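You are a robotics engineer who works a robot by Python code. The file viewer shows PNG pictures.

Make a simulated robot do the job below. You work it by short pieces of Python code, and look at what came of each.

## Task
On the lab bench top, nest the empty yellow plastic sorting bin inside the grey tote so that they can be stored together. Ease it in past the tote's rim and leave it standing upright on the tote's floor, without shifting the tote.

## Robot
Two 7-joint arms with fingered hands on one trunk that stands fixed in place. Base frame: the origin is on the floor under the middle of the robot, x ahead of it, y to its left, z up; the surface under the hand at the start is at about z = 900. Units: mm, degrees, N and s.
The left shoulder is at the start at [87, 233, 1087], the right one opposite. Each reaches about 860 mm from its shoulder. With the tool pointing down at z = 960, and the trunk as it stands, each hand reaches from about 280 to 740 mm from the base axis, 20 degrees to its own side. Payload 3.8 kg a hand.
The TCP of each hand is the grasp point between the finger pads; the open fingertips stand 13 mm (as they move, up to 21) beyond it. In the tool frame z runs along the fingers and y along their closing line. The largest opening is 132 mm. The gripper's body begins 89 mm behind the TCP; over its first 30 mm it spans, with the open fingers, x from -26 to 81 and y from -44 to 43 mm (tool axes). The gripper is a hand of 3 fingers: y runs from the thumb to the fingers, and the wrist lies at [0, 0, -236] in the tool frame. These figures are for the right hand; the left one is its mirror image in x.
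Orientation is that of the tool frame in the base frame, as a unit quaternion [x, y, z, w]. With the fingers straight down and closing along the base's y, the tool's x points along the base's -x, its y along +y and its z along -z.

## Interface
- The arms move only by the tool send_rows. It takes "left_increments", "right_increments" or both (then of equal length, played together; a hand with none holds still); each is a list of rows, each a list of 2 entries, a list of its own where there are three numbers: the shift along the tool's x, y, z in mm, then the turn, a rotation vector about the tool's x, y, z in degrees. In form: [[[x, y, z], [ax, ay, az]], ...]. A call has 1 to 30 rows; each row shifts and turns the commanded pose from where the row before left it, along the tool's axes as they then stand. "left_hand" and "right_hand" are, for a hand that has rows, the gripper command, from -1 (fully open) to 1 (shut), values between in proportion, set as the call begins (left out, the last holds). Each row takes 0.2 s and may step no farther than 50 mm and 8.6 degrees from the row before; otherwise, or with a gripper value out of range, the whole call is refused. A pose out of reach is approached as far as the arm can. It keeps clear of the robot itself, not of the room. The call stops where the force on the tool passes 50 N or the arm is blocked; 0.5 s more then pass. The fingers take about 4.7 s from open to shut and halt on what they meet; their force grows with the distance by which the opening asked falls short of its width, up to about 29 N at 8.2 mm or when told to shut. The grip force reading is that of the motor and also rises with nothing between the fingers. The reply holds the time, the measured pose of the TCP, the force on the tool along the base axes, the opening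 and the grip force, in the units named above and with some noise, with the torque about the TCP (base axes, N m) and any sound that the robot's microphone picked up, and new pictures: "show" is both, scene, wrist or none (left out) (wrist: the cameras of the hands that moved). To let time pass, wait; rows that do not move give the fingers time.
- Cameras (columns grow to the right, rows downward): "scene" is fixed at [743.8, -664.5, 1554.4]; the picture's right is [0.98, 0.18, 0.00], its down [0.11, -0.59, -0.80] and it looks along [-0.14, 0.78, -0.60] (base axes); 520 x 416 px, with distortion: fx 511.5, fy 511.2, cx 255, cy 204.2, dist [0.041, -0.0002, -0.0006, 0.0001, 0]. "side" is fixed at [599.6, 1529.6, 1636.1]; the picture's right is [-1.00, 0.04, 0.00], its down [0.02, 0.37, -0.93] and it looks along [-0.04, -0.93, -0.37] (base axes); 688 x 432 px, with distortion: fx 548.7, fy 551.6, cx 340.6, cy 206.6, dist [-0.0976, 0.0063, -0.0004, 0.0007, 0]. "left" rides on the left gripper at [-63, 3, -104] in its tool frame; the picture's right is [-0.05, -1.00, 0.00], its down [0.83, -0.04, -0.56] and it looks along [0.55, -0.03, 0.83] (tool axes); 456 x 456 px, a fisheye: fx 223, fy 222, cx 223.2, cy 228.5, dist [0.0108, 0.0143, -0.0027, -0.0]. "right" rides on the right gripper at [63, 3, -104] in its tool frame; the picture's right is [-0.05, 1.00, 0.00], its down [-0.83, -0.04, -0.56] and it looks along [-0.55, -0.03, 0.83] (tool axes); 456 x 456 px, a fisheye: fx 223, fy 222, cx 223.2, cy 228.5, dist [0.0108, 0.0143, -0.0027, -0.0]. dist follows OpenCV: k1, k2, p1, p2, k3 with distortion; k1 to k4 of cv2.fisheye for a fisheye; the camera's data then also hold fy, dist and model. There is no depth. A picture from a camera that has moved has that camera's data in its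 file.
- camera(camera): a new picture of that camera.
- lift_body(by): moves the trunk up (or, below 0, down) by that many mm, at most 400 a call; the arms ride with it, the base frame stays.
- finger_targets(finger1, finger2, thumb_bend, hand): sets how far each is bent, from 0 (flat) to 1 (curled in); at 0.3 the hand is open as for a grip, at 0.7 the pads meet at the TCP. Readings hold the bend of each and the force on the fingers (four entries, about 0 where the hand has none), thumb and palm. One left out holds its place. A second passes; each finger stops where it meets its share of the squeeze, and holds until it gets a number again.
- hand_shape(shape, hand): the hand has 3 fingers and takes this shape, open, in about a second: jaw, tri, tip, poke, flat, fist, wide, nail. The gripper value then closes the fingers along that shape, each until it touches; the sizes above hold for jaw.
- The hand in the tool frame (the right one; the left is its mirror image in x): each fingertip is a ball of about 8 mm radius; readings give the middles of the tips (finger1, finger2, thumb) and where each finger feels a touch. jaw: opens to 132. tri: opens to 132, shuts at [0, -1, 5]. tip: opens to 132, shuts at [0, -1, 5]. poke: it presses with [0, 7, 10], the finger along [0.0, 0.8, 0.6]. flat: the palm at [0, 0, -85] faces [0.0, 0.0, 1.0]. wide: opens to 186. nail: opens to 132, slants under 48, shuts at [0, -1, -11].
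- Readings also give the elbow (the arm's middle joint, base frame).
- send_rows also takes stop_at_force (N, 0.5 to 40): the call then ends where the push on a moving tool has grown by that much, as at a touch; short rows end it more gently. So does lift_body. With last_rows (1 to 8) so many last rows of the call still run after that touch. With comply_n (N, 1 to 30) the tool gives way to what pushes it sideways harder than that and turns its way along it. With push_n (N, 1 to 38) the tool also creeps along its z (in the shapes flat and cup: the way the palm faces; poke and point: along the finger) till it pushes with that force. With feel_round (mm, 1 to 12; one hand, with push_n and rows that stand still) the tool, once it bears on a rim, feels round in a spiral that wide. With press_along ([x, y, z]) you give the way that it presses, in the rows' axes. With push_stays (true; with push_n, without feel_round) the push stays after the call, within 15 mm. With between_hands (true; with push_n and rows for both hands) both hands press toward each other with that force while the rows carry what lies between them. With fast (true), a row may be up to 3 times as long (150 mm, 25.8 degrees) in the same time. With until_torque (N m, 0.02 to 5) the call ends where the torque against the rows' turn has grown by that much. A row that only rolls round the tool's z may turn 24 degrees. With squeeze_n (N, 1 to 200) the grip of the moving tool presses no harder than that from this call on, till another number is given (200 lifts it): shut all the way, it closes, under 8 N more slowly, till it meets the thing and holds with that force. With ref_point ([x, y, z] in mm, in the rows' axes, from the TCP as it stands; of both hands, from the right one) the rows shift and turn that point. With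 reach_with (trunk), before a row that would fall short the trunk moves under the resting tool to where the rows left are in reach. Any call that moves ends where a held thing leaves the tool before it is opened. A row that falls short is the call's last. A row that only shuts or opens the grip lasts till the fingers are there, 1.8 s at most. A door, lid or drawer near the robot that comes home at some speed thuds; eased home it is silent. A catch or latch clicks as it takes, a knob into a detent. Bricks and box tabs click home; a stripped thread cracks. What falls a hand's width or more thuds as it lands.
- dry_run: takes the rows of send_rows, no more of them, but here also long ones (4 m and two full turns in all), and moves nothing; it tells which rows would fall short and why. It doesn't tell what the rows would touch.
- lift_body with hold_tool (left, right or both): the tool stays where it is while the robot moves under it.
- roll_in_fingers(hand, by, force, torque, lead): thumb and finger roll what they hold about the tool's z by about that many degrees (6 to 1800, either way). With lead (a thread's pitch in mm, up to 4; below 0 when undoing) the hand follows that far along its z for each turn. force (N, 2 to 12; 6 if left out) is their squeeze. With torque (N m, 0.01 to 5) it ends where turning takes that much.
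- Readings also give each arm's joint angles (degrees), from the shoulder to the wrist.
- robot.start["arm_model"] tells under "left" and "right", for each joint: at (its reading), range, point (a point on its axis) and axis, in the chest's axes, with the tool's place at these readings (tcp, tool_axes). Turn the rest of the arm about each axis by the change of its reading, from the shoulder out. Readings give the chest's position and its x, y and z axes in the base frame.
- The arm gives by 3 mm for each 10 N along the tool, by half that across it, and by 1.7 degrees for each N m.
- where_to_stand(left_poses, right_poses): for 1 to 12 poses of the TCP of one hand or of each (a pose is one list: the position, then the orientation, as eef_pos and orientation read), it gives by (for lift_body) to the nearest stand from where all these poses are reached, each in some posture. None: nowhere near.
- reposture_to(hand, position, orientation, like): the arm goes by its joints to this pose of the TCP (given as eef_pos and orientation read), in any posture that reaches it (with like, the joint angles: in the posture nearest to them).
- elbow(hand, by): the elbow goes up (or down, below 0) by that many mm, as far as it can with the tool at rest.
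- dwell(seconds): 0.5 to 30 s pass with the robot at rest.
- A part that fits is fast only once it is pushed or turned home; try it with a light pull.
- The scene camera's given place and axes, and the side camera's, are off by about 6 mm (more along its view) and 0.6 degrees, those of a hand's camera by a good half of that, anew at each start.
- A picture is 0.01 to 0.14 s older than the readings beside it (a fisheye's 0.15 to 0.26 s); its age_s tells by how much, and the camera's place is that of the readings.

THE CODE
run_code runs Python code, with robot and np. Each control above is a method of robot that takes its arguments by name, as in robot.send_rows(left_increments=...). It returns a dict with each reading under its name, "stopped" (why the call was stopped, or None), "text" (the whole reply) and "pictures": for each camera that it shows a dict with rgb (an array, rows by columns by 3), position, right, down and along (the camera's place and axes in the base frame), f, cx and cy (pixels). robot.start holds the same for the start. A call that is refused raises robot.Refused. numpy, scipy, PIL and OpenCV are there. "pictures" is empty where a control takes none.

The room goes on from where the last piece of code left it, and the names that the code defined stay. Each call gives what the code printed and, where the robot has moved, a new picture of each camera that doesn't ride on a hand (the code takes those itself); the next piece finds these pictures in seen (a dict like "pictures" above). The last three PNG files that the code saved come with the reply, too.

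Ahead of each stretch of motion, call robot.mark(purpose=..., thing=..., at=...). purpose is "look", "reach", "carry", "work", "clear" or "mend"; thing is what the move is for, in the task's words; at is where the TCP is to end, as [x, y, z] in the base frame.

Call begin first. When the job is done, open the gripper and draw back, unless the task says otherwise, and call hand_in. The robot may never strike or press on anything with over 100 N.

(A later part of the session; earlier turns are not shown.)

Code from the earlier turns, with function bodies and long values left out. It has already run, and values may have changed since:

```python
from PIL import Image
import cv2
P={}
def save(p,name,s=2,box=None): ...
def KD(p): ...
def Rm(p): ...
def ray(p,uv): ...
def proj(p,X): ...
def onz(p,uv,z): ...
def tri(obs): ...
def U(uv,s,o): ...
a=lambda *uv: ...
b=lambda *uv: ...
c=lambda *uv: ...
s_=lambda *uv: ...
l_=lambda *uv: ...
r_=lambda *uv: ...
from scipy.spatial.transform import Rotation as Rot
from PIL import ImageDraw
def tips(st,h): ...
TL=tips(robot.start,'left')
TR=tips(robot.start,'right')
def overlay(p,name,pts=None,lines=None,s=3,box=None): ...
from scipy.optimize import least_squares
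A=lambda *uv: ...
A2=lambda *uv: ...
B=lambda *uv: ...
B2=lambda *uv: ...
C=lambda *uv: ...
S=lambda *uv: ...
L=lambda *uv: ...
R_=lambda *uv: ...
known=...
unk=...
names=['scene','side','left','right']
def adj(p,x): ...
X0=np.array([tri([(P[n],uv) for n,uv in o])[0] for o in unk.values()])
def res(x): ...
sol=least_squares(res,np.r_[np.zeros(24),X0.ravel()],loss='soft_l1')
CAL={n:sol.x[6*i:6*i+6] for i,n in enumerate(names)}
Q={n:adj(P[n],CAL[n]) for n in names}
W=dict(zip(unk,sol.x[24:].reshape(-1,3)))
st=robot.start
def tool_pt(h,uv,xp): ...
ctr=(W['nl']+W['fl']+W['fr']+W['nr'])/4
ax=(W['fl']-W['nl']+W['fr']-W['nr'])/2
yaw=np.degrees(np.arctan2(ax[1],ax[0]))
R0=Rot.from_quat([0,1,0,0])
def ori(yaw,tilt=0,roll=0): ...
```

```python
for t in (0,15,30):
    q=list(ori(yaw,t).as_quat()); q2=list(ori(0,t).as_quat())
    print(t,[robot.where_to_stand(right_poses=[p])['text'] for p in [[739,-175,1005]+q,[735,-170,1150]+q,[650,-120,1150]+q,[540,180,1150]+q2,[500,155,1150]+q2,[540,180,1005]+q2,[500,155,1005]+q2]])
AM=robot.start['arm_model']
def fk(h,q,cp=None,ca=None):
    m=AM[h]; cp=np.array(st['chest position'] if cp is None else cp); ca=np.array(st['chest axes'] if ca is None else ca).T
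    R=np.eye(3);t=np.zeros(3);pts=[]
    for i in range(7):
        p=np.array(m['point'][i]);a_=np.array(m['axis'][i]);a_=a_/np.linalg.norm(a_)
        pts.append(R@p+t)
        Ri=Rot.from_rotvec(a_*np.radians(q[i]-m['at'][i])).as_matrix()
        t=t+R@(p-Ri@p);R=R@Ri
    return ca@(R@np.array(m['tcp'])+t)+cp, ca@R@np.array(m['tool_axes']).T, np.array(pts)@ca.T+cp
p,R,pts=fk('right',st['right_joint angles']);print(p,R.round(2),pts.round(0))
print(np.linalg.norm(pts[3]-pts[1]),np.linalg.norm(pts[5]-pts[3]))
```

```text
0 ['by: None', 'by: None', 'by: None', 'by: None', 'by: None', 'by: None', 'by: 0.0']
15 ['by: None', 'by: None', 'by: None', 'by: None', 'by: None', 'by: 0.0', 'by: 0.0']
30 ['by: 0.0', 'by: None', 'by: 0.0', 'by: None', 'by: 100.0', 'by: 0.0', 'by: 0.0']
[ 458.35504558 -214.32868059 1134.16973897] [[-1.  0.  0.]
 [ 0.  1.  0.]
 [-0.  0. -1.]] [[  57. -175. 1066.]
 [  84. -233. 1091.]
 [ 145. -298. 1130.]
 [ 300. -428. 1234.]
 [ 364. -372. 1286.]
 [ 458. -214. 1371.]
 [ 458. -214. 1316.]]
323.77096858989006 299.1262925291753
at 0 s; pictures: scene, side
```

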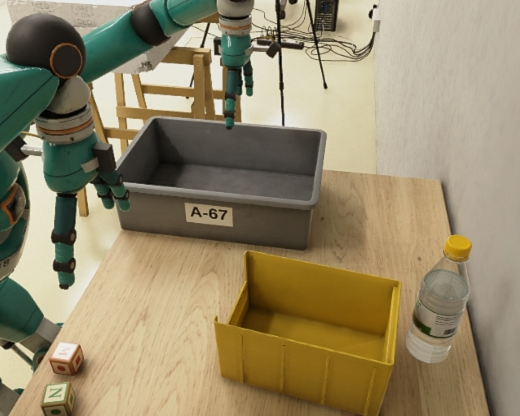

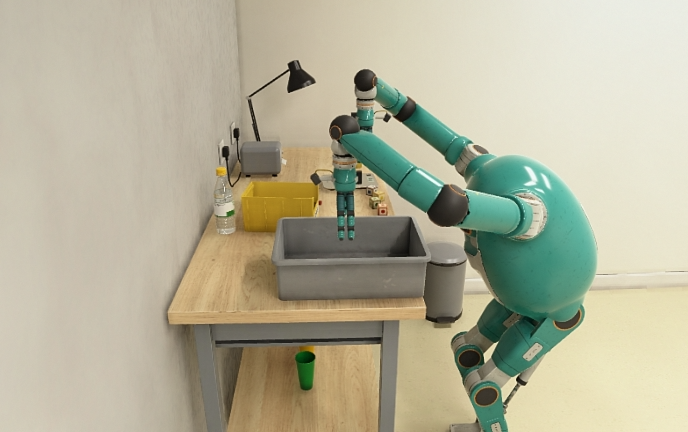

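```python
ex=np.array([np.cos(np.radians(yaw)),np.sin(np.radians(yaw)),0]); ey=np.array([-ex[1],ex[0],0]); ez=np.array([0,0,1.])
def onplane(p,uv,p0,n):
    o,d=ray(p,uv); return o+d*((p0-o)@n)/(d@n)
print('ribs R',[round(float((onplane(Q['scene'],A(*uv)[1],ctr-74*ey,ey)-ctr)@ex),1) for uv in [(207,560),(416,620),(636,670),(868,730)]])
print('ribs L',[round(float((onplane(Q['side'],B(*uv)[1],ctr+74*ey,ey)-ctr)@ex),1) for uv in [(507,290),(416,280),(325,285),(238,290)]])
def rows_from(poses):
    out=[]
    for (p0,R0_),(p1,R1) in zip(poses[:-1],poses[1:]):
        out.append([[float(v) for v in R0_.inv().apply(np.array(p1,float)-p0)],[float(v) for v in (R0_.inv()*R1).as_rotvec(degrees=True)]])
    return out
def cur(s,h): return np.array(s[h+'_eef_pos'],float),Rot.from_quat(s[h+'_orientation'])
def grips(c,yw,g):
    Rz=Rot.from_euler('z',yw,degrees=True)
    return {h:(np.array(c,float)+Rz.apply(g[h][0]),ori(yw,g[h][1],g[h][2])) for h in g}
def trial(g,tc=(532,189)):
    way=[([739,-175,1075],yaw),([739,-175,1024],yaw),([725,-168,1100],yaw),([680,-130,1175],yaw),([600,30,1180],yaw/2),([*tc,1175],0),([*tc,1027],0),([*tc,1110],0)]
    ps={h:[cur(st,h)]+[grips(c,y,g)[h] for c,y in way] for h in g}
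    r=robot.dry_run(left_increments=rows_from(ps['left']),right_increments=rows_from(ps['right']))
    return r['text']
for g in [{'left':([0,72,-17],45,0),'right':([0,-72,-17],35,0)},{'left':([-55,72,-17],35,0),'right':([0,-72,-17],30,0)},{'left':([-55,72,-17],35,0),'right':([-55,-72,-17],30,0)}]:
    print(g,trial(g))
```

```text
ribs R [-78.0, -20.3, 37.8, 96.7]
ribs L [-77.7, -19.2, 40.2, 97.5]
{'left': ([0, 72, -17], 45, 0), 'right': ([0, -72, -17], 35, 0)} every row is in reach
left fingertips at the last pose, as now bent (base frame): [[544.0, 335.0, 1097.0], [527.0, 335.0, 1080.0], [535.0, 186.0, 1090.0]]
right fingertips at the last pose, as now bent (base frame): [[525.0, 192.0, 1080.0], [545.0, 192.0, 1094.0], [535.0, 43.0, 1088.0]]
{'left': ([-55, 72, -17], 35, 0), 'right': ([0, -72, -17], 30, 0)} every row is in reach
left fingertips at the last pose, as now bent (base frame): [[490.0, 335.0, 1095.0], [470.0, 335.0, 1082.0], [479.0, 186.0, 1089.0]]
right fingertips at the last pose, as now bent (base frame): [[525.0, 192.0, 1081.0], [545.0, 192.0, 1093.0], [535.0, 43.0, 1088.0]]
{'left': ([-55, 72, -17], 35, 0), 'right': ([-55, -72, -17], 30, 0)} right hand would fall short: row 7, 8 (row 7: joint 1, 7 at its end (1 is at the shoulder); short by 112.0 mm and 0.0 degrees; another posture of the arm reaches the last pose; with reach_with the robot looks for a place from which the rows are in reach)
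left fingertips at the last pose, as now bent (base frame): [[490.0, 335.0, 1095.0], [470.0, 335.0, 1082.0], [479.0, 186.0, 1089.0]]
right fingertips at the last pose, as now bent (base frame): [[470.0, 192.0, 1081.0], [490.0, 192.0, 1093.0], [480.0, 43.0, 1088.0]]
at 0 s; pictures: scene, side
```

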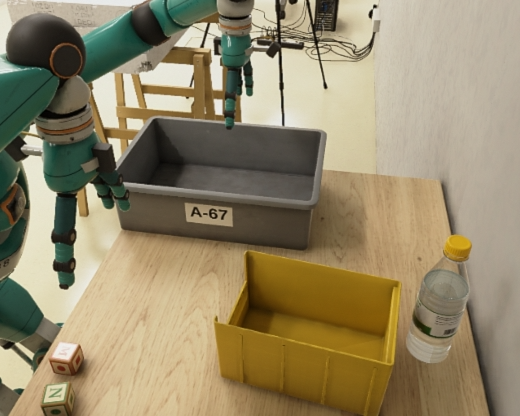

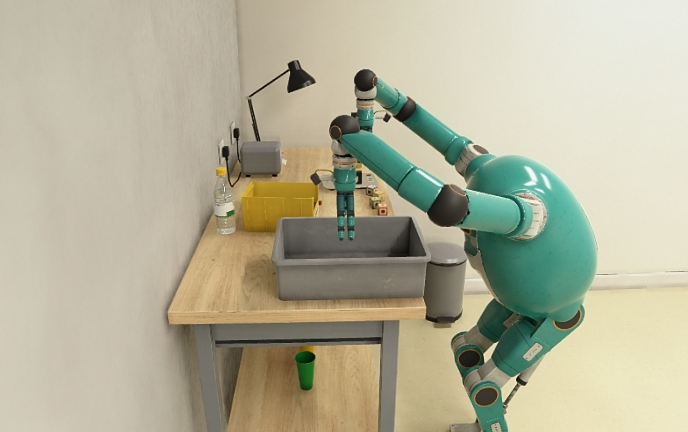

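```python
def ik(h,p,R,q0,w=0.02):
    rg=np.array(AM[h]['range'],float); q0=np.clip(q0,rg[:,0]+.01,rg[:,1]-.01)
    def f(q):
        pp,RR,_=fk(h,q)
        lim=np.maximum(0,20-np.minimum(q-rg[:,0],rg[:,1]-q))
        return np.r_[pp-p,Rot.from_matrix(RR@R.as_matrix().T).as_rotvec(degrees=True)*4,w*(q-q0),0.04*lim]
    s=least_squares(f,q0,bounds=(rg[:,0],rg[:,1]),max_nfev=30); return s.x,np.linalg.norm(s.fun[:6])
def lerp(a_,b_,u): return a_[0]+(b_[0]-a_[0])*u, a_[1]*Rot.from_rotvec((a_[1].inv()*b_[1]).as_rotvec()*u)
def sim(h,gh,tc=(550,189)):
    way=[([739,-175,1075],yaw),([739,-175,1024],yaw),([725,-168,1100],yaw),([680,-130,1175],yaw),([600,30,1180],yaw/2),([*tc,1175],0),([*tc,1027],0)]
    ps=[cur(st,h)]+[grips(c,y,{h:gh})[h] for c,y in way]; q=np.array(st[h+'_joint angles'])
    print(h,gh)
    for a_,b_ in zip(ps[:-1],ps[1:]):
        for u in (.34,.67,1): q,e=ik(h,*lerp(a_,b_,u),q)
        pts=fk(h,q)[2]; print('  ',q.round(0),round(e,1),'elb',pts[3].round(0),'wr',pts[5].round(0))
sim('left',([9,72,-17],45,0));sim('left',([-48,72,-17],38,0))
sim('right',([9,-72,-17],35,0));sim('right',([9,-72,-17],42,0))
```

```text
left ([9, 72, -17], 45, 0)
   [ 134.   13.  -79.   32. -108.   66.  -43.] 0.0 elb [ 376.  116. 1170.] wr [ 590.  -85. 1225.]
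   [ 130.   15.  -82.   40. -111.   64.  -37.] 0.0 elb [ 388.  133. 1148.] wr [ 590.  -85. 1174.]
   [ 136.   18.  -79.   40. -108.   70.  -41.] 0.0 elb [ 379.  137. 1187.] wr [ 576.  -78. 1250.]
   [ 142.   30.  -77.   57. -105.   79.  -36.] 0.0 elb [ 372.  196. 1234.] wr [ 531.  -40. 1325.]
   [ 139.   62.  -74.   98. -102.   86.  -25.] 0.0 elb [ 333.  373. 1242.] wr [ 446.  111. 1330.]
   [136.  90. -71. 114. -95.  84. -34.] 0.0 elb [ 235.  490. 1215.] wr [ 392.  261. 1325.]
   [ 121.   94.  -79.  129. -113.   69.  -20.] 0.0 elb [ 226.  510. 1177.] wr [ 392.  261. 1177.]
left ([-48, 72, -17], 38, 0)
   [ 136.   21.  -79.   51. -104.   76.  -35.] 0.0 elb [ 384.  158. 1190.] wr [ 555.  -81. 1244.]
   [ 131.   22.  -81.   56. -107.   73.  -30.] 0.0 elb [ 393.  169. 1167.] wr [ 555.  -81. 1193.]
   [ 138.   24.  -78.   55. -103.   79.  -34.] 0.0 elb [ 381.  170. 1205.] wr [ 541.  -74. 1269.]
   [143.  34. -74.  66. -99.  87. -32.] 0.0 elb [ 367.  216. 1248.] wr [ 496.  -36. 1344.]
   [141.  64. -70. 103. -93.  93. -23.] 0.0 elb [ 324.  381. 1249.] wr [ 411.  113. 1349.]
   [138.  92. -67. 117. -86.  93. -32.] 0.0 elb [ 222.  496. 1218.] wr [ 357.  261. 1344.]
   [ 122.   98.  -74.  135. -102.   75.  -21.] 0.0 elb [ 205.  518. 1181.] wr [ 357.  261. 1196.]
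right ([9, -72, -17], 35, 0)
   [129.  62. -84.  69. -97.  74. 134.] 0.0 elb [ 353. -382. 1194.] wr [ 605. -232. 1252.]
   [ 125.   63.  -85.   74. -100.   69.  139.] 0.0 elb [ 354. -393. 1174.] wr [ 605. -232. 1201.]
   [132.  63. -83.  71. -97.  77. 135.] 0.0 elb [ 347. -383. 1206.] wr [ 591. -225. 1277.]
   [140.  61. -81.  74. -94.  87. 139.] 0.0 elb [ 335. -370. 1243.] wr [ 546. -187. 1352.]
   [146.  48. -79.  82. -92.  92. 158.] 0.0 elb [ 347. -294. 1270.] wr [ 469.  -35. 1357.]
   [151.  25. -77.  66. -93.  94. 164.] 0.0 elb [ 343. -160. 1273.] wr [ 423.  117. 1352.]
   [ 122.   20.  -60.   84. -123.  104.  172.] 0.0 elb [ 401. -170. 1122.] wr [ 423.  117. 1204.]
right ([9, -72, -17], 42, 0)
   [ 127.   66.  -83.   78. -105.   70.  142.] 0.0 elb [ 343. -403. 1187.] wr [ 583. -229. 1234.]
   [ 123.   66.  -84.   82. -109.   65.  147.] 0.0 elb [ 345. -410. 1168.] wr [ 583. -229. 1183.]
   [ 130.   66.  -82.   80. -104.   73.  142.] 0.0 elb [ 338. -403. 1199.] wr [ 569. -222. 1259.]
   [ 139.   65.  -79.   83. -101.   83.  145.] 0.0 elb [ 329. -389. 1235.] wr [ 524. -184. 1334.]
   [ 143.   49.  -74.   90. -102.   93.  163.] 0.0 elb [ 354. -305. 1255.] wr [ 447.  -33. 1339.]
   [ 145.   25.  -69.   74. -106.   98.  168.] 0.0 elb [ 359. -167. 1249.] wr [ 401.  117. 1334.]
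   [ 117.   18.  -56.   89. -135.  108.  172.] 0.0 elb [ 402. -166. 1090.] wr [ 401.  117. 1186.]
at 0 s; pictures: none, as the robot has not moved
```

```python
TILT={'left':45,'right':42}
def hori(h,yw,u=1.0):
    # u: share of the way from the start orientation
    R=ori(yw*u,TILT[h]*u)
    return R*Rot.from_euler('z',-180*u,degrees=True) if h=='right' else R
OFF={'left':np.array([5,72,-17.]),'right':np.array([5,-72,-17.])}
def hp(h,c,yw,d=(0,0,0)):
    return np.array(c,float)+Rot.from_euler('z',yw,degrees=True).apply(OFF[h]+d),hori(h,yw)
def ease(n,k=4):
    v=np.minimum(1,np.minimum((np.arange(n)+.7)/k,(n-np.arange(n)-.3)/k)); return np.cumsum(v)/v.sum()
H=('left','right')
def approach(h,us):
    p0,R0_=cur(st,h); p1=hp(h,ctr,yaw,(-40,0,55))[0]
    mid=(p0+p1)/2+[0,0,30 if h=='left' else 15]
    return [(p0,R0_)]+[((1-u)**2*p0+2*u*(1-u)*mid+u*u*p1,hori(h,yaw,u)) for u in us]
way=[(ctr,yaw),([722,-172,1100],yaw),([680,-130,1175],yaw),([600,30,1180],yaw/2),([545,189,1170],0),([545,189,1027],0),([545,189,1130],0)]
ps={h:approach(h,[.25,.5,.75,1])+[hp(h,c,y) for c,y in way] for h in H}
print(robot.dry_run(left_increments=rows_from(ps['left']),right_increments=rows_from(ps['right']))['text'])
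for h in H:
    q=np.array(st[h+'_joint angles'])
    for a_,b_ in zip(ps[h][:-1],ps[h][1:]):
        for u in (.5,1): q,e=ik(h,*lerp(a_,b_,u),q)
        pts=fk(h,q)[2]; print(h,b_[0].round(0),q.round(0),round(e,1),'elb',pts[3].round(0),'wr',pts[5].round(0))
AP={h:approach(h,ease(25,3.5)) for h in H}; AR={h:rows_from(AP[h]) for h in H}
for h in H: print(np.linalg.norm(np.array(AR[h]),axis=2).max(0))
print(robot.dry_run(left_increments=AR['left'],right_increments=AR['right'])['text'])
```

```text
every row is in reach
left fingertips at the last pose, as now bent (base frame): [[562.0, 335.0, 1117.0], [545.0, 335.0, 1100.0], [553.0, 186.0, 1110.0]]
right fingertips at the last pose, as now bent (base frame): [[563.0, 44.0, 1116.0], [545.0, 44.0, 1100.0], [553.0, 193.0, 1109.0]]
left [ 589.  174. 1096.] [138.  62. -80.  78. -76.  99. -44.] 0.0 elb [ 340.  373. 1232.] wr [ 542.  175. 1328.]
left [ 630.   83. 1092.] [138.  51. -80.  76. -85.  89. -38.] 0.0 elb [ 363.  316. 1233.] wr [ 540.   88. 1311.]
left [ 671.   -8. 1081.] [139.  39. -83.  70. -95.  79. -32.] 0.0 elb [ 379.  249. 1225.] wr [ 540.    3. 1278.]
left [ 712. -100. 1062.] [ 138.   24.  -86.   56. -105.   69.  -28.] 0.0 elb [ 382.  168. 1201.] wr [ 547.  -80. 1230.]
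left [ 752. -104. 1007.] [ 132.   17.  -88.   43. -107.   62.  -34.] 0.0 elb [ 387.  137. 1159.] wr [ 586.  -85. 1175.]
left [ 735. -101. 1083.] [ 138.   19.  -85.   43. -103.   68.  -38.] 0.0 elb [ 376.  140. 1198.] wr [ 569.  -82. 1250.]
left [ 693.  -59. 1158.] [ 144.   31.  -83.   59. -100.   76.  -35.] 0.0 elb [ 366.  200. 1248.] wr [ 527.  -40. 1325.]
left [ 609.  102. 1163.] [145.  64. -81.  99. -98.  82. -24.] 0.0 elb [ 320.  375. 1260.] wr [ 442.  111. 1330.]
left [ 550.  261. 1153.] [143.  92. -80. 117. -94.  81. -32.] 0.0 elb [ 221.  493. 1224.] wr [ 383.  261. 1320.]
left [ 550.  261. 1010.] [ 129.   95.  -88.  131. -113.   68.  -18.] 0.0 elb [ 218.  510. 1188.] wr [ 383.  261. 1177.]
left [ 550.  261. 1113.] [139.  94. -81. 122. -98.  77. -29.] 0.0 elb [ 217.  501. 1213.] wr [ 383.  261. 1280.]
right [ 519. -222. 1123.] [145.  75. -83.  92. -69. 101.  98.] 0.0 elb [ 287. -428. 1251.] wr [ 475. -221. 1355.]
right [ 578. -229. 1106.] [142.  74. -84.  92. -80.  92.  52.] 0.0 elb [ 294. -430. 1239.] wr [ 493. -224. 1327.]
right [ 637. -236. 1086.] [137.  73. -86.  92. -91.  81.   9.] 0.0 elb [ 304. -429. 1225.] wr [ 514. -225. 1288.]
right [ 696. -243. 1062.] [ 134.   71.  -91.   91. -103.   69.  -31.] 0.0 elb [ 317. -423. 1212.] wr [ 539. -224. 1238.]
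right [ 736. -247. 1007.] [ 128.   67.  -92.   83. -106.   62.  -31.] 0.0 elb [ 339. -409. 1186.] wr [ 579. -229. 1183.]
right [ 719. -244. 1083.] [ 135.   68.  -90.   82. -101.   69.  -36.] 0.0 elb [ 327. -407. 1216.] wr [ 562. -226. 1259.]
right [ 677. -202. 1158.] [144.  66. -87.  84. -97.  80. -34.] 0.0 elb [ 318. -389. 1252.] wr [ 520. -184. 1334.]
right [ 601.  -42. 1163.] [150.  51. -85.  90. -95.  86. -15.] 0.0 elb [ 334. -306. 1284.] wr [ 443.  -33. 1339.]
right [ 550.  117. 1153.] [152.  27. -81.  77. -96.  90.  -8.] 0.0 elb [ 339. -174. 1282.] wr [ 392.  117. 1329.]
right [ 550.  117. 1010.] [ 142.   26.  -88.   91. -107.   84.    8.] 0.0 elb [ 374. -179. 1225.] wr [ 392.  117. 1186.]
right [ 550.  117. 1113.] [149.  28. -82.  82. -99.  89.  -3.] 0.0 elb [ 351. -178. 1267.] wr [ 392.  117. 1289.]
[18.63189503  2.0753153 ]
[11.74763586  8.20656606]
every row is in reach
left fingertips at the last pose, as now bent (base frame): [[733.0, -27.0, 1067.0], [716.0, -25.0, 1050.0], [707.0, -174.0, 1059.0]]
right fingertips at the last pose, as now bent (base frame): [[701.0, -316.0, 1066.0], [683.0, -314.0, 1050.0], [708.0, -167.0, 1058.0]]
at 0 s; pictures: scene, side
```

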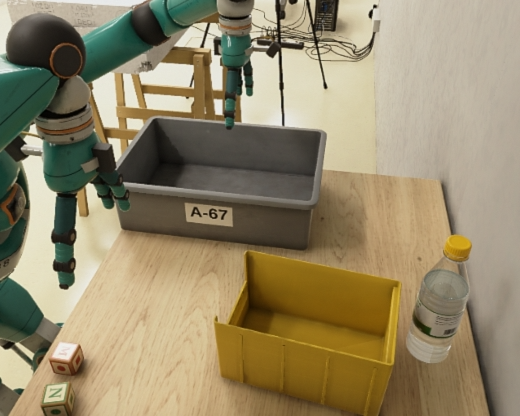

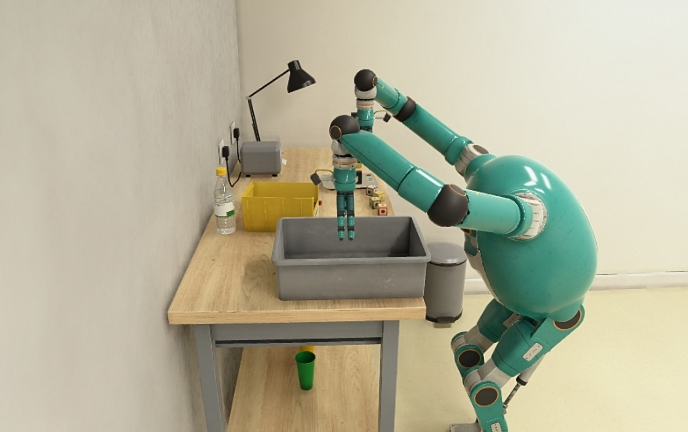

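```python
robot.mark(purpose='reach',thing='yellow plastic sorting bin',at=[float(v) for v in hp('right',ctr,yaw)[0]])
r=robot.send_rows(left_increments=AR['left'],right_increments=AR['right'],left_hand=0.4,right_hand=0.4,show='wrist')
print(r['text'])
P1={h:robot.camera(camera=h)['pictures'][h] for h in H}
def cal(p,h,s):
    # carry the hand camera's correction along with the tool
    D=cur(s,h)[1]*cur(st,h)[1].inv(); return adj(p,np.r_[D.apply(CAL[h][:3]),D.apply(CAL[h][3:])])
rim=[(W['nl'],W['fl']),(W['fl'],W['fr']),(W['fr'],W['nr'])]
for h in H: overlay(cal(P1[h],h,r),h+'.png',np.r_[tips(r,'left'),tips(r,'right')],rim,s=2.5)
```

```text
clock: 5.4
left_eef_pos: [713.6, -98.5, 1062.3]
left_orientation: [0.053, 0.923, -0.022, 0.38]
left_ft_force: [0.4, -0.2, 0.6]
left_moment: [0.0, 0.04, -0.04]
left_finger_gap: 40.3
left_gripper_force: 0.0
left_shape: jaw
left_bend: [0.58, 0.58, 0.58]
left_finger forces: [0.1, 0.0, 0.0, 0.0, 0.1, 0.0]
left_fingertips: [[-12.6, 27.3, 5.2], [11.5, 28.3, 4.7], [0.3, -29.3, 4.3]]
left_joint angles: [136.2, 23.6, -82.9, 56.3, -108.1, 70.7, -29.2]
left_elbow: [388.0, 169.2, 1191.7]
right_eef_pos: [696.8, -241.1, 1059.9]
right_orientation: [0.932, -0.054, 0.358, 0.02]
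right_ft_force: [1.1, 0.0, 0.4]
right_moment: [0.01, -0.01, -0.01]
right_finger_gap: 39.6
right_gripper_force: 0.0
right_shape: jaw
right_bend: [0.58, 0.58, 0.58]
right_finger forces: [0.0, 0.1, 0.0, 0.0, 0.0, 0.0]
right_fingertips: [[12.3, 27.6, 5.1], [-11.8, 28.4, 5.3], [0.6, -29.2, 4.1]]
right_joint angles: [126.8, 71.3, -79.8, 91.4, -107.2, 73.8, -31.4]
right_elbow: [325.2, -426.3, 1187.5]
left joints allow a turn about the tool's z of: [140.0, -210.0]
right joints allow a turn about the tool's z of: [210.0, -140.0]
trunk travel left (down, up): [-376.0, 105.0]
chest position: [39.4, -0.5, 1074.9]
chest axes: [[0.8933, -0.0001, -0.4494], [0.0, 1.0, -0.0001], [0.4494, 0.0, 0.8933]]
at 5 s; pictures: scene, side, left.png, right.png
```

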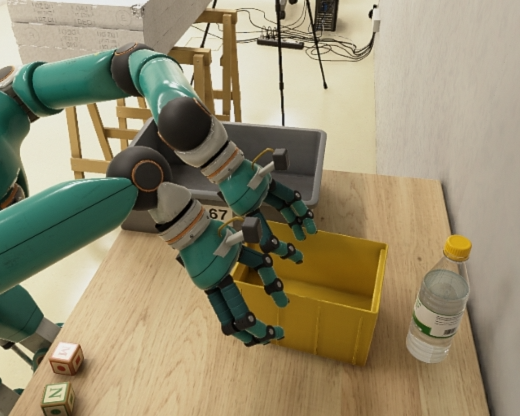

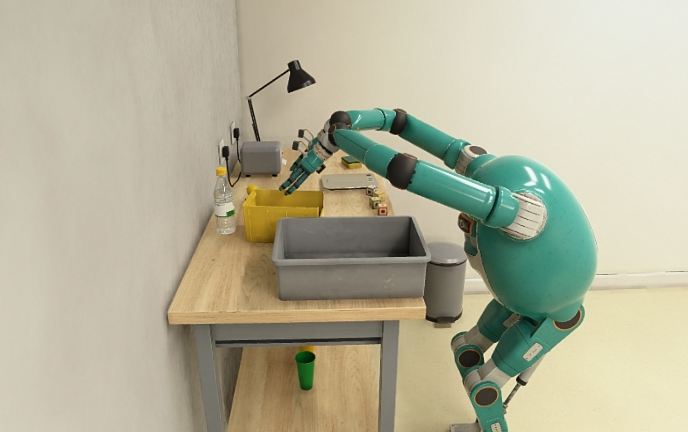

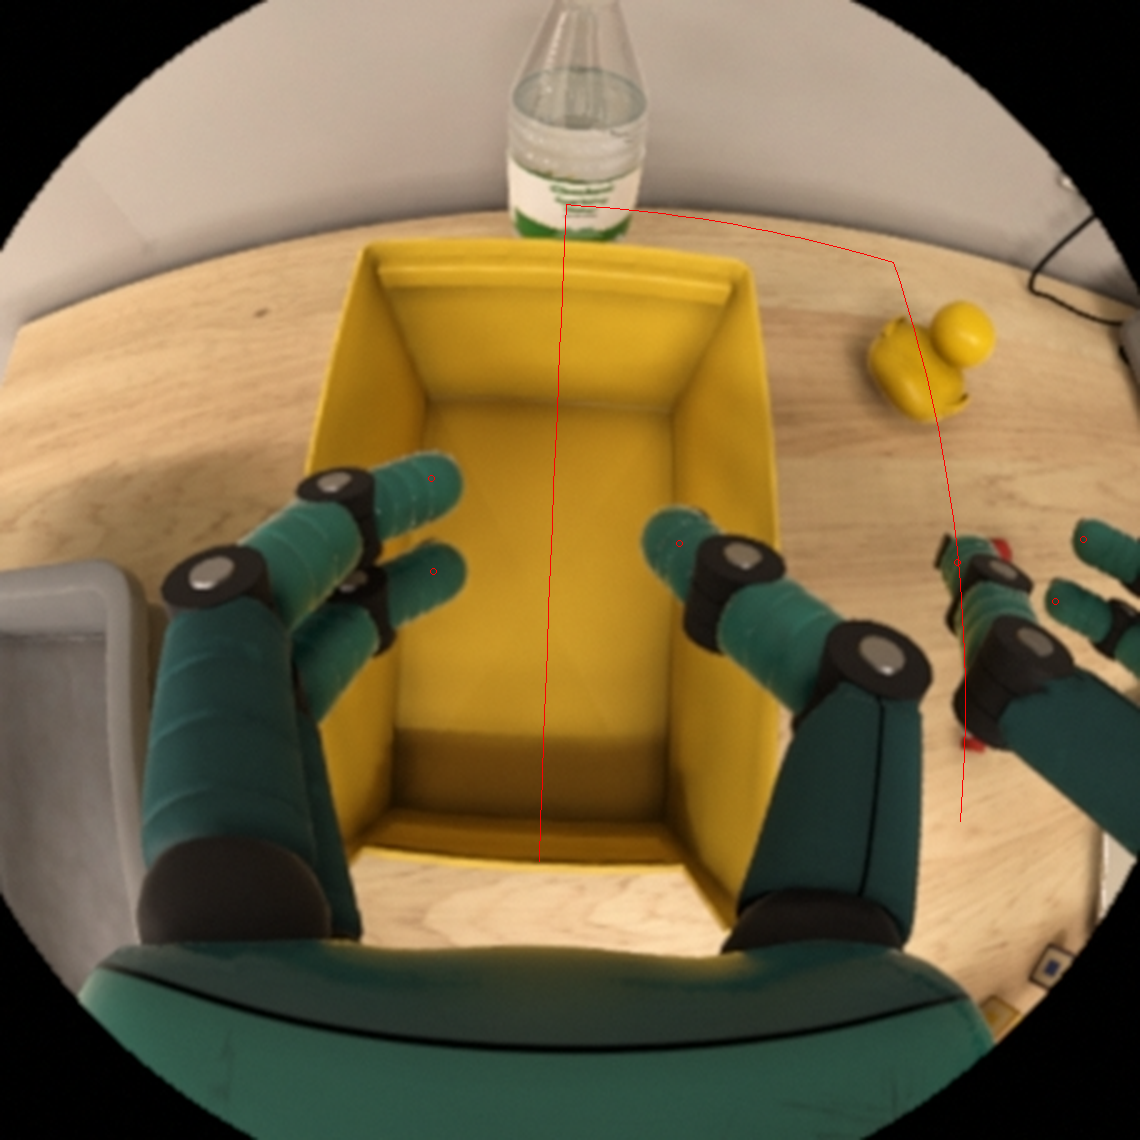

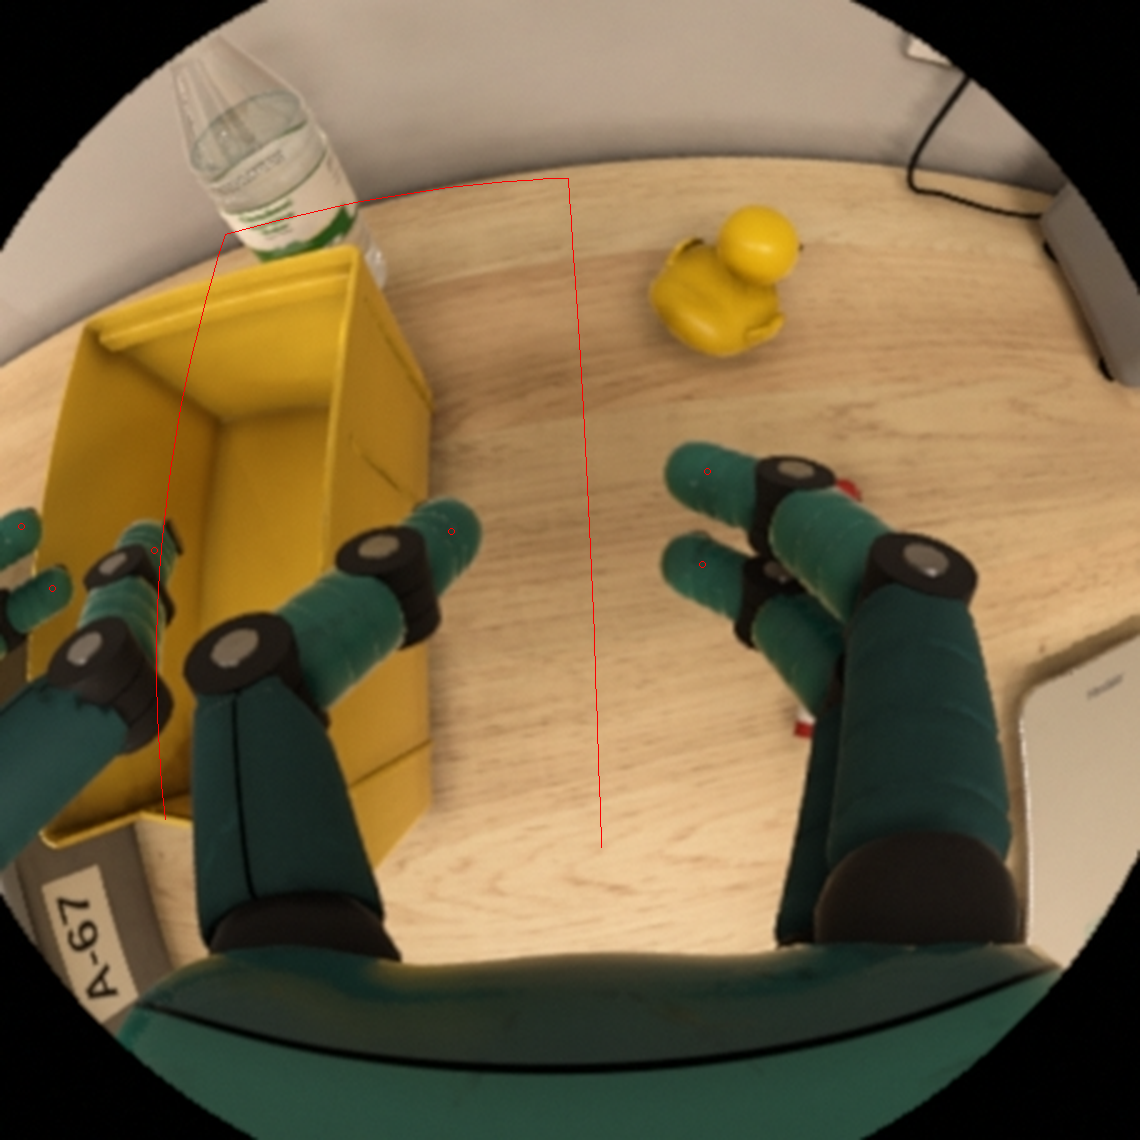

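```python
r1=r
P2={c_:robot.camera(camera=c_)['pictures'][c_] for c_ in names}
Q2={n:(cal(P2[n],n,r1) if n in H else adj(P2[n],CAL[n])) for n in names}
for h in H: print(h,'change',np.abs(cv2.GaussianBlur(P2[h]['rgb'].astype(float)-P1[h]['rgb'],(0,0),1.5)).max())
for h in ('scene','side'): print(h,'change',np.abs(cv2.GaussianBlur(P2[h]['rgb'].astype(float)-seen[h]['rgb'],(0,0),1.5)).max())
l2=lambda *uv:(Q2['left'],U(uv,2.5,(0,0))); r2=lambda *uv:(Q2['right'],U(uv,2.5,(0,0)))
print('fl',tri([l2(366,245),r2(86,323)]),'fr',tri([l2(748,263),r2(358,248)]))
print('nl',onz(*r2(48,842),1024))
TO=np.array([[346,61,1018],[719,63,1018],[719,319,1018],[346,316,1018.]]); tl=[(TO[i],TO[(i+1)%4]) for i in range(4)]
overlay(Q2['scene'],'a.png',np.r_[tips(r1,'left'),tips(r1,'right')],tl,s=4,box=(100,100,420,380))
overlay(Q2['side'],'b.png',np.r_[tips(r1,'left'),tips(r1,'right')],tl,s=5,box=(200,150,450,330))
```

```text
left change 11.439293079205294
right change 12.133063465356077
scene change 1.4830768615549546
side change 1.8160917624318758
fl (array([ 843.9,  -38.3, 1027.1]), [0.9, 0.9]) fr (array([ 825.5, -180.6, 1028.9]), [1.6, 1.6])
nl [ 617.54309044  -11.32626926 1024.        ]
at 5 s; pictures: a.png, b.png
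```

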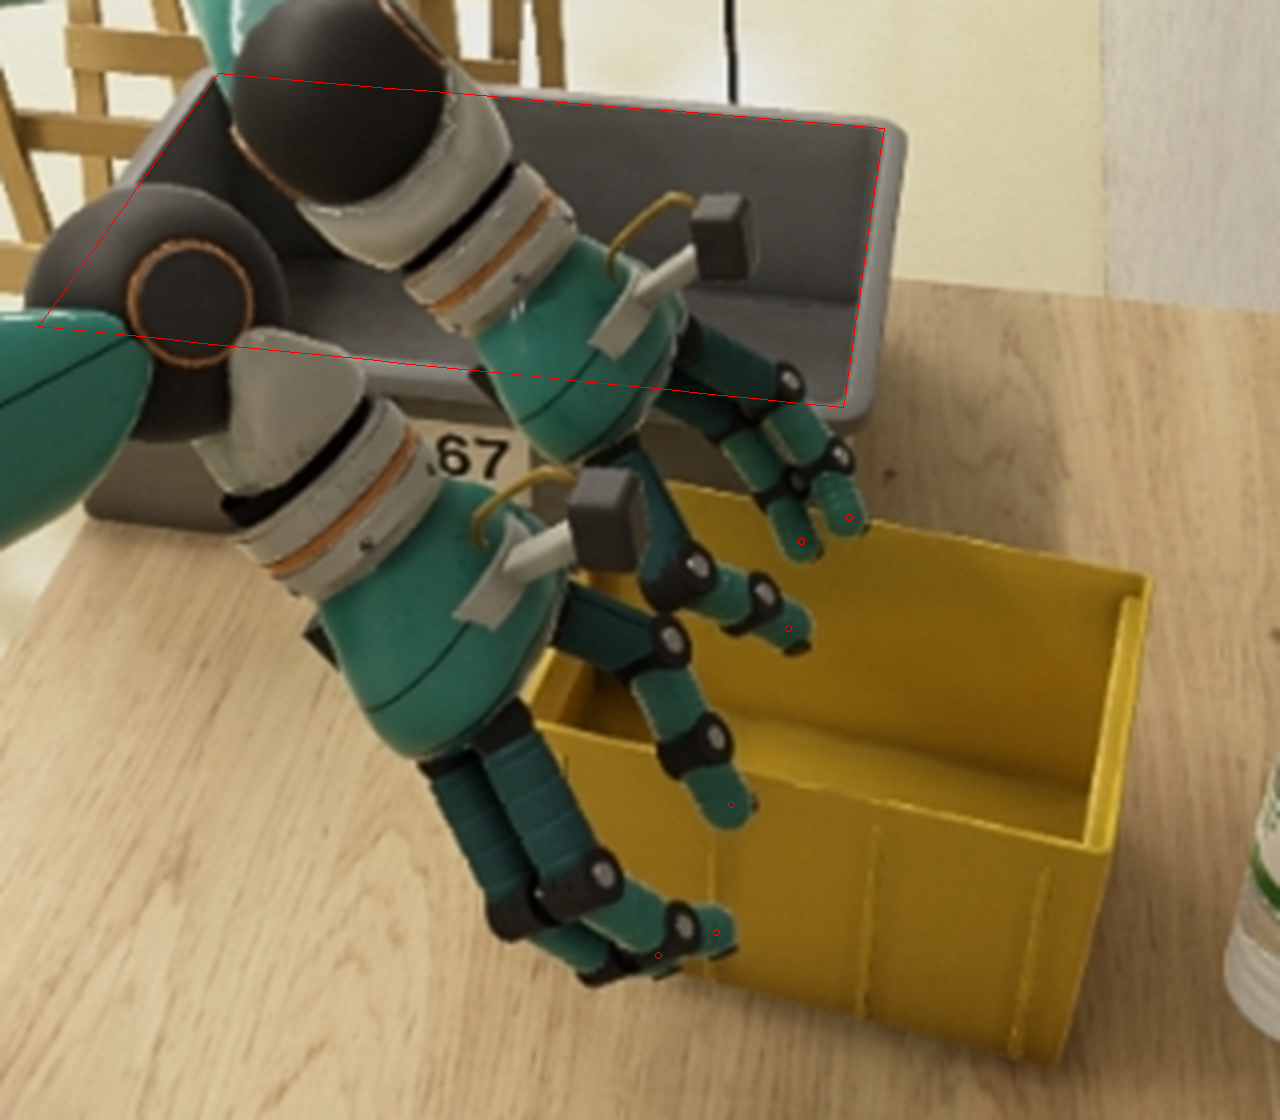

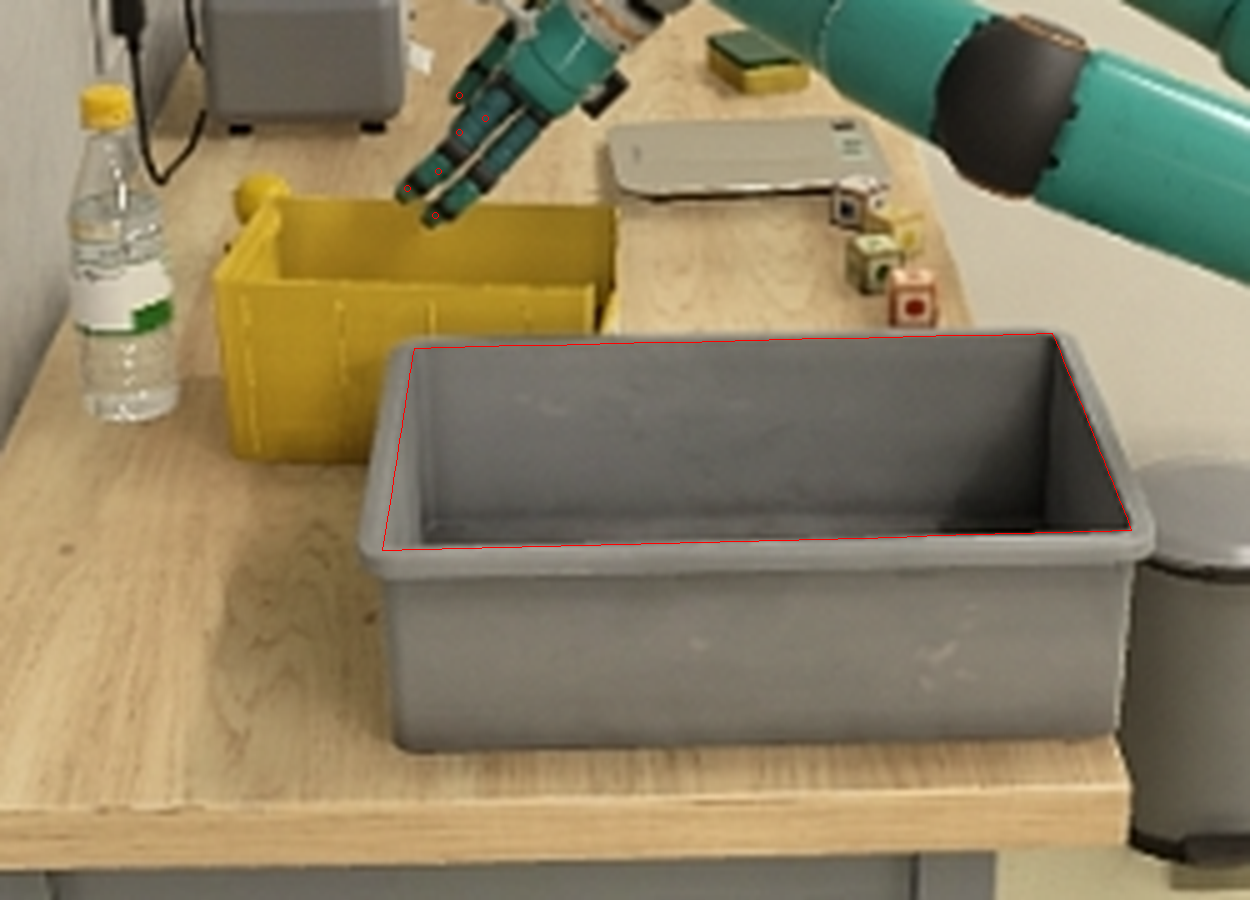

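```python
a2=lambda *uv:(Q2['scene'],U(uv,4,(100,100))); b2=lambda *uv:(Q2['side'],U(uv,5,(200,150)))
obs={(1,1):[l2(364,243),r2(85,322),a2(1152,577),b2(217,277)],(1,-1):[l2(750,261),r2(360,246),a2(1108,853),b2(272,196)],(-1,1):[r2(46,843),b2(594,288)],(-1,-1):[b2(618,208)]}
for k,o in obs.items(): print(k,tri(o) if len(o)>1 else onz(*o[0],1025))
def corner(x,k): return np.array(x[:3])+Rot.from_euler('z',x[3],degrees=True).apply([k[0]*x[4]/2,k[1]*x[5]/2,0])
def f(x): return np.r_[np.concatenate([proj(p,corner(x,k))[0]-uv for k,o in obs.items() for p,uv in o]),(x[2]-1024.5)*1.5]
s=least_squares(f,[720,-97,1024,-6.6,231,146]); bx=s.x; print(bx.round(1),s.fun.round(1))
ks=[(-1,1),(1,1),(1,-1),(-1,-1)]
rim=[(corner(bx,ks[i]),corner(bx,ks[i+1])) for i in range(3)]
for h in H: overlay(Q2[h],h+'.png',None,rim,s=2.5)
overlay(Q2['scene'],'a.png',None,rim,s=6,box=(215,200,405,380))
```

```text
(1, 1) (array([ 846.3,  -36.9, 1025.8]), [1.1, 1.3, 1.3, 0.8])
(1, -1) (array([ 828. , -182. , 1026.4]), [2.6, 1.8, 1.2, 0.9])
(-1, 1) (array([ 615.6,   -9.5, 1024.1]), [1.4, 1.4])
(-1, -1) [ 598.51753631 -148.0105785  1025.        ]
[ 722.9  -95.4 1025.2   -6.8  231.5  146. ] [-0.   1.4  0.8 -0.9 -0.6 -0.2 -0.3  0.1 -2.   2.3  1.5 -1.4  0.8 -0.3
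 -0.5  0.2 -1.   0.5 -0.8 -0.2 -0.2 -0.7  1. ]
at 5 s; pictures: left.png, right.png, a.png
```

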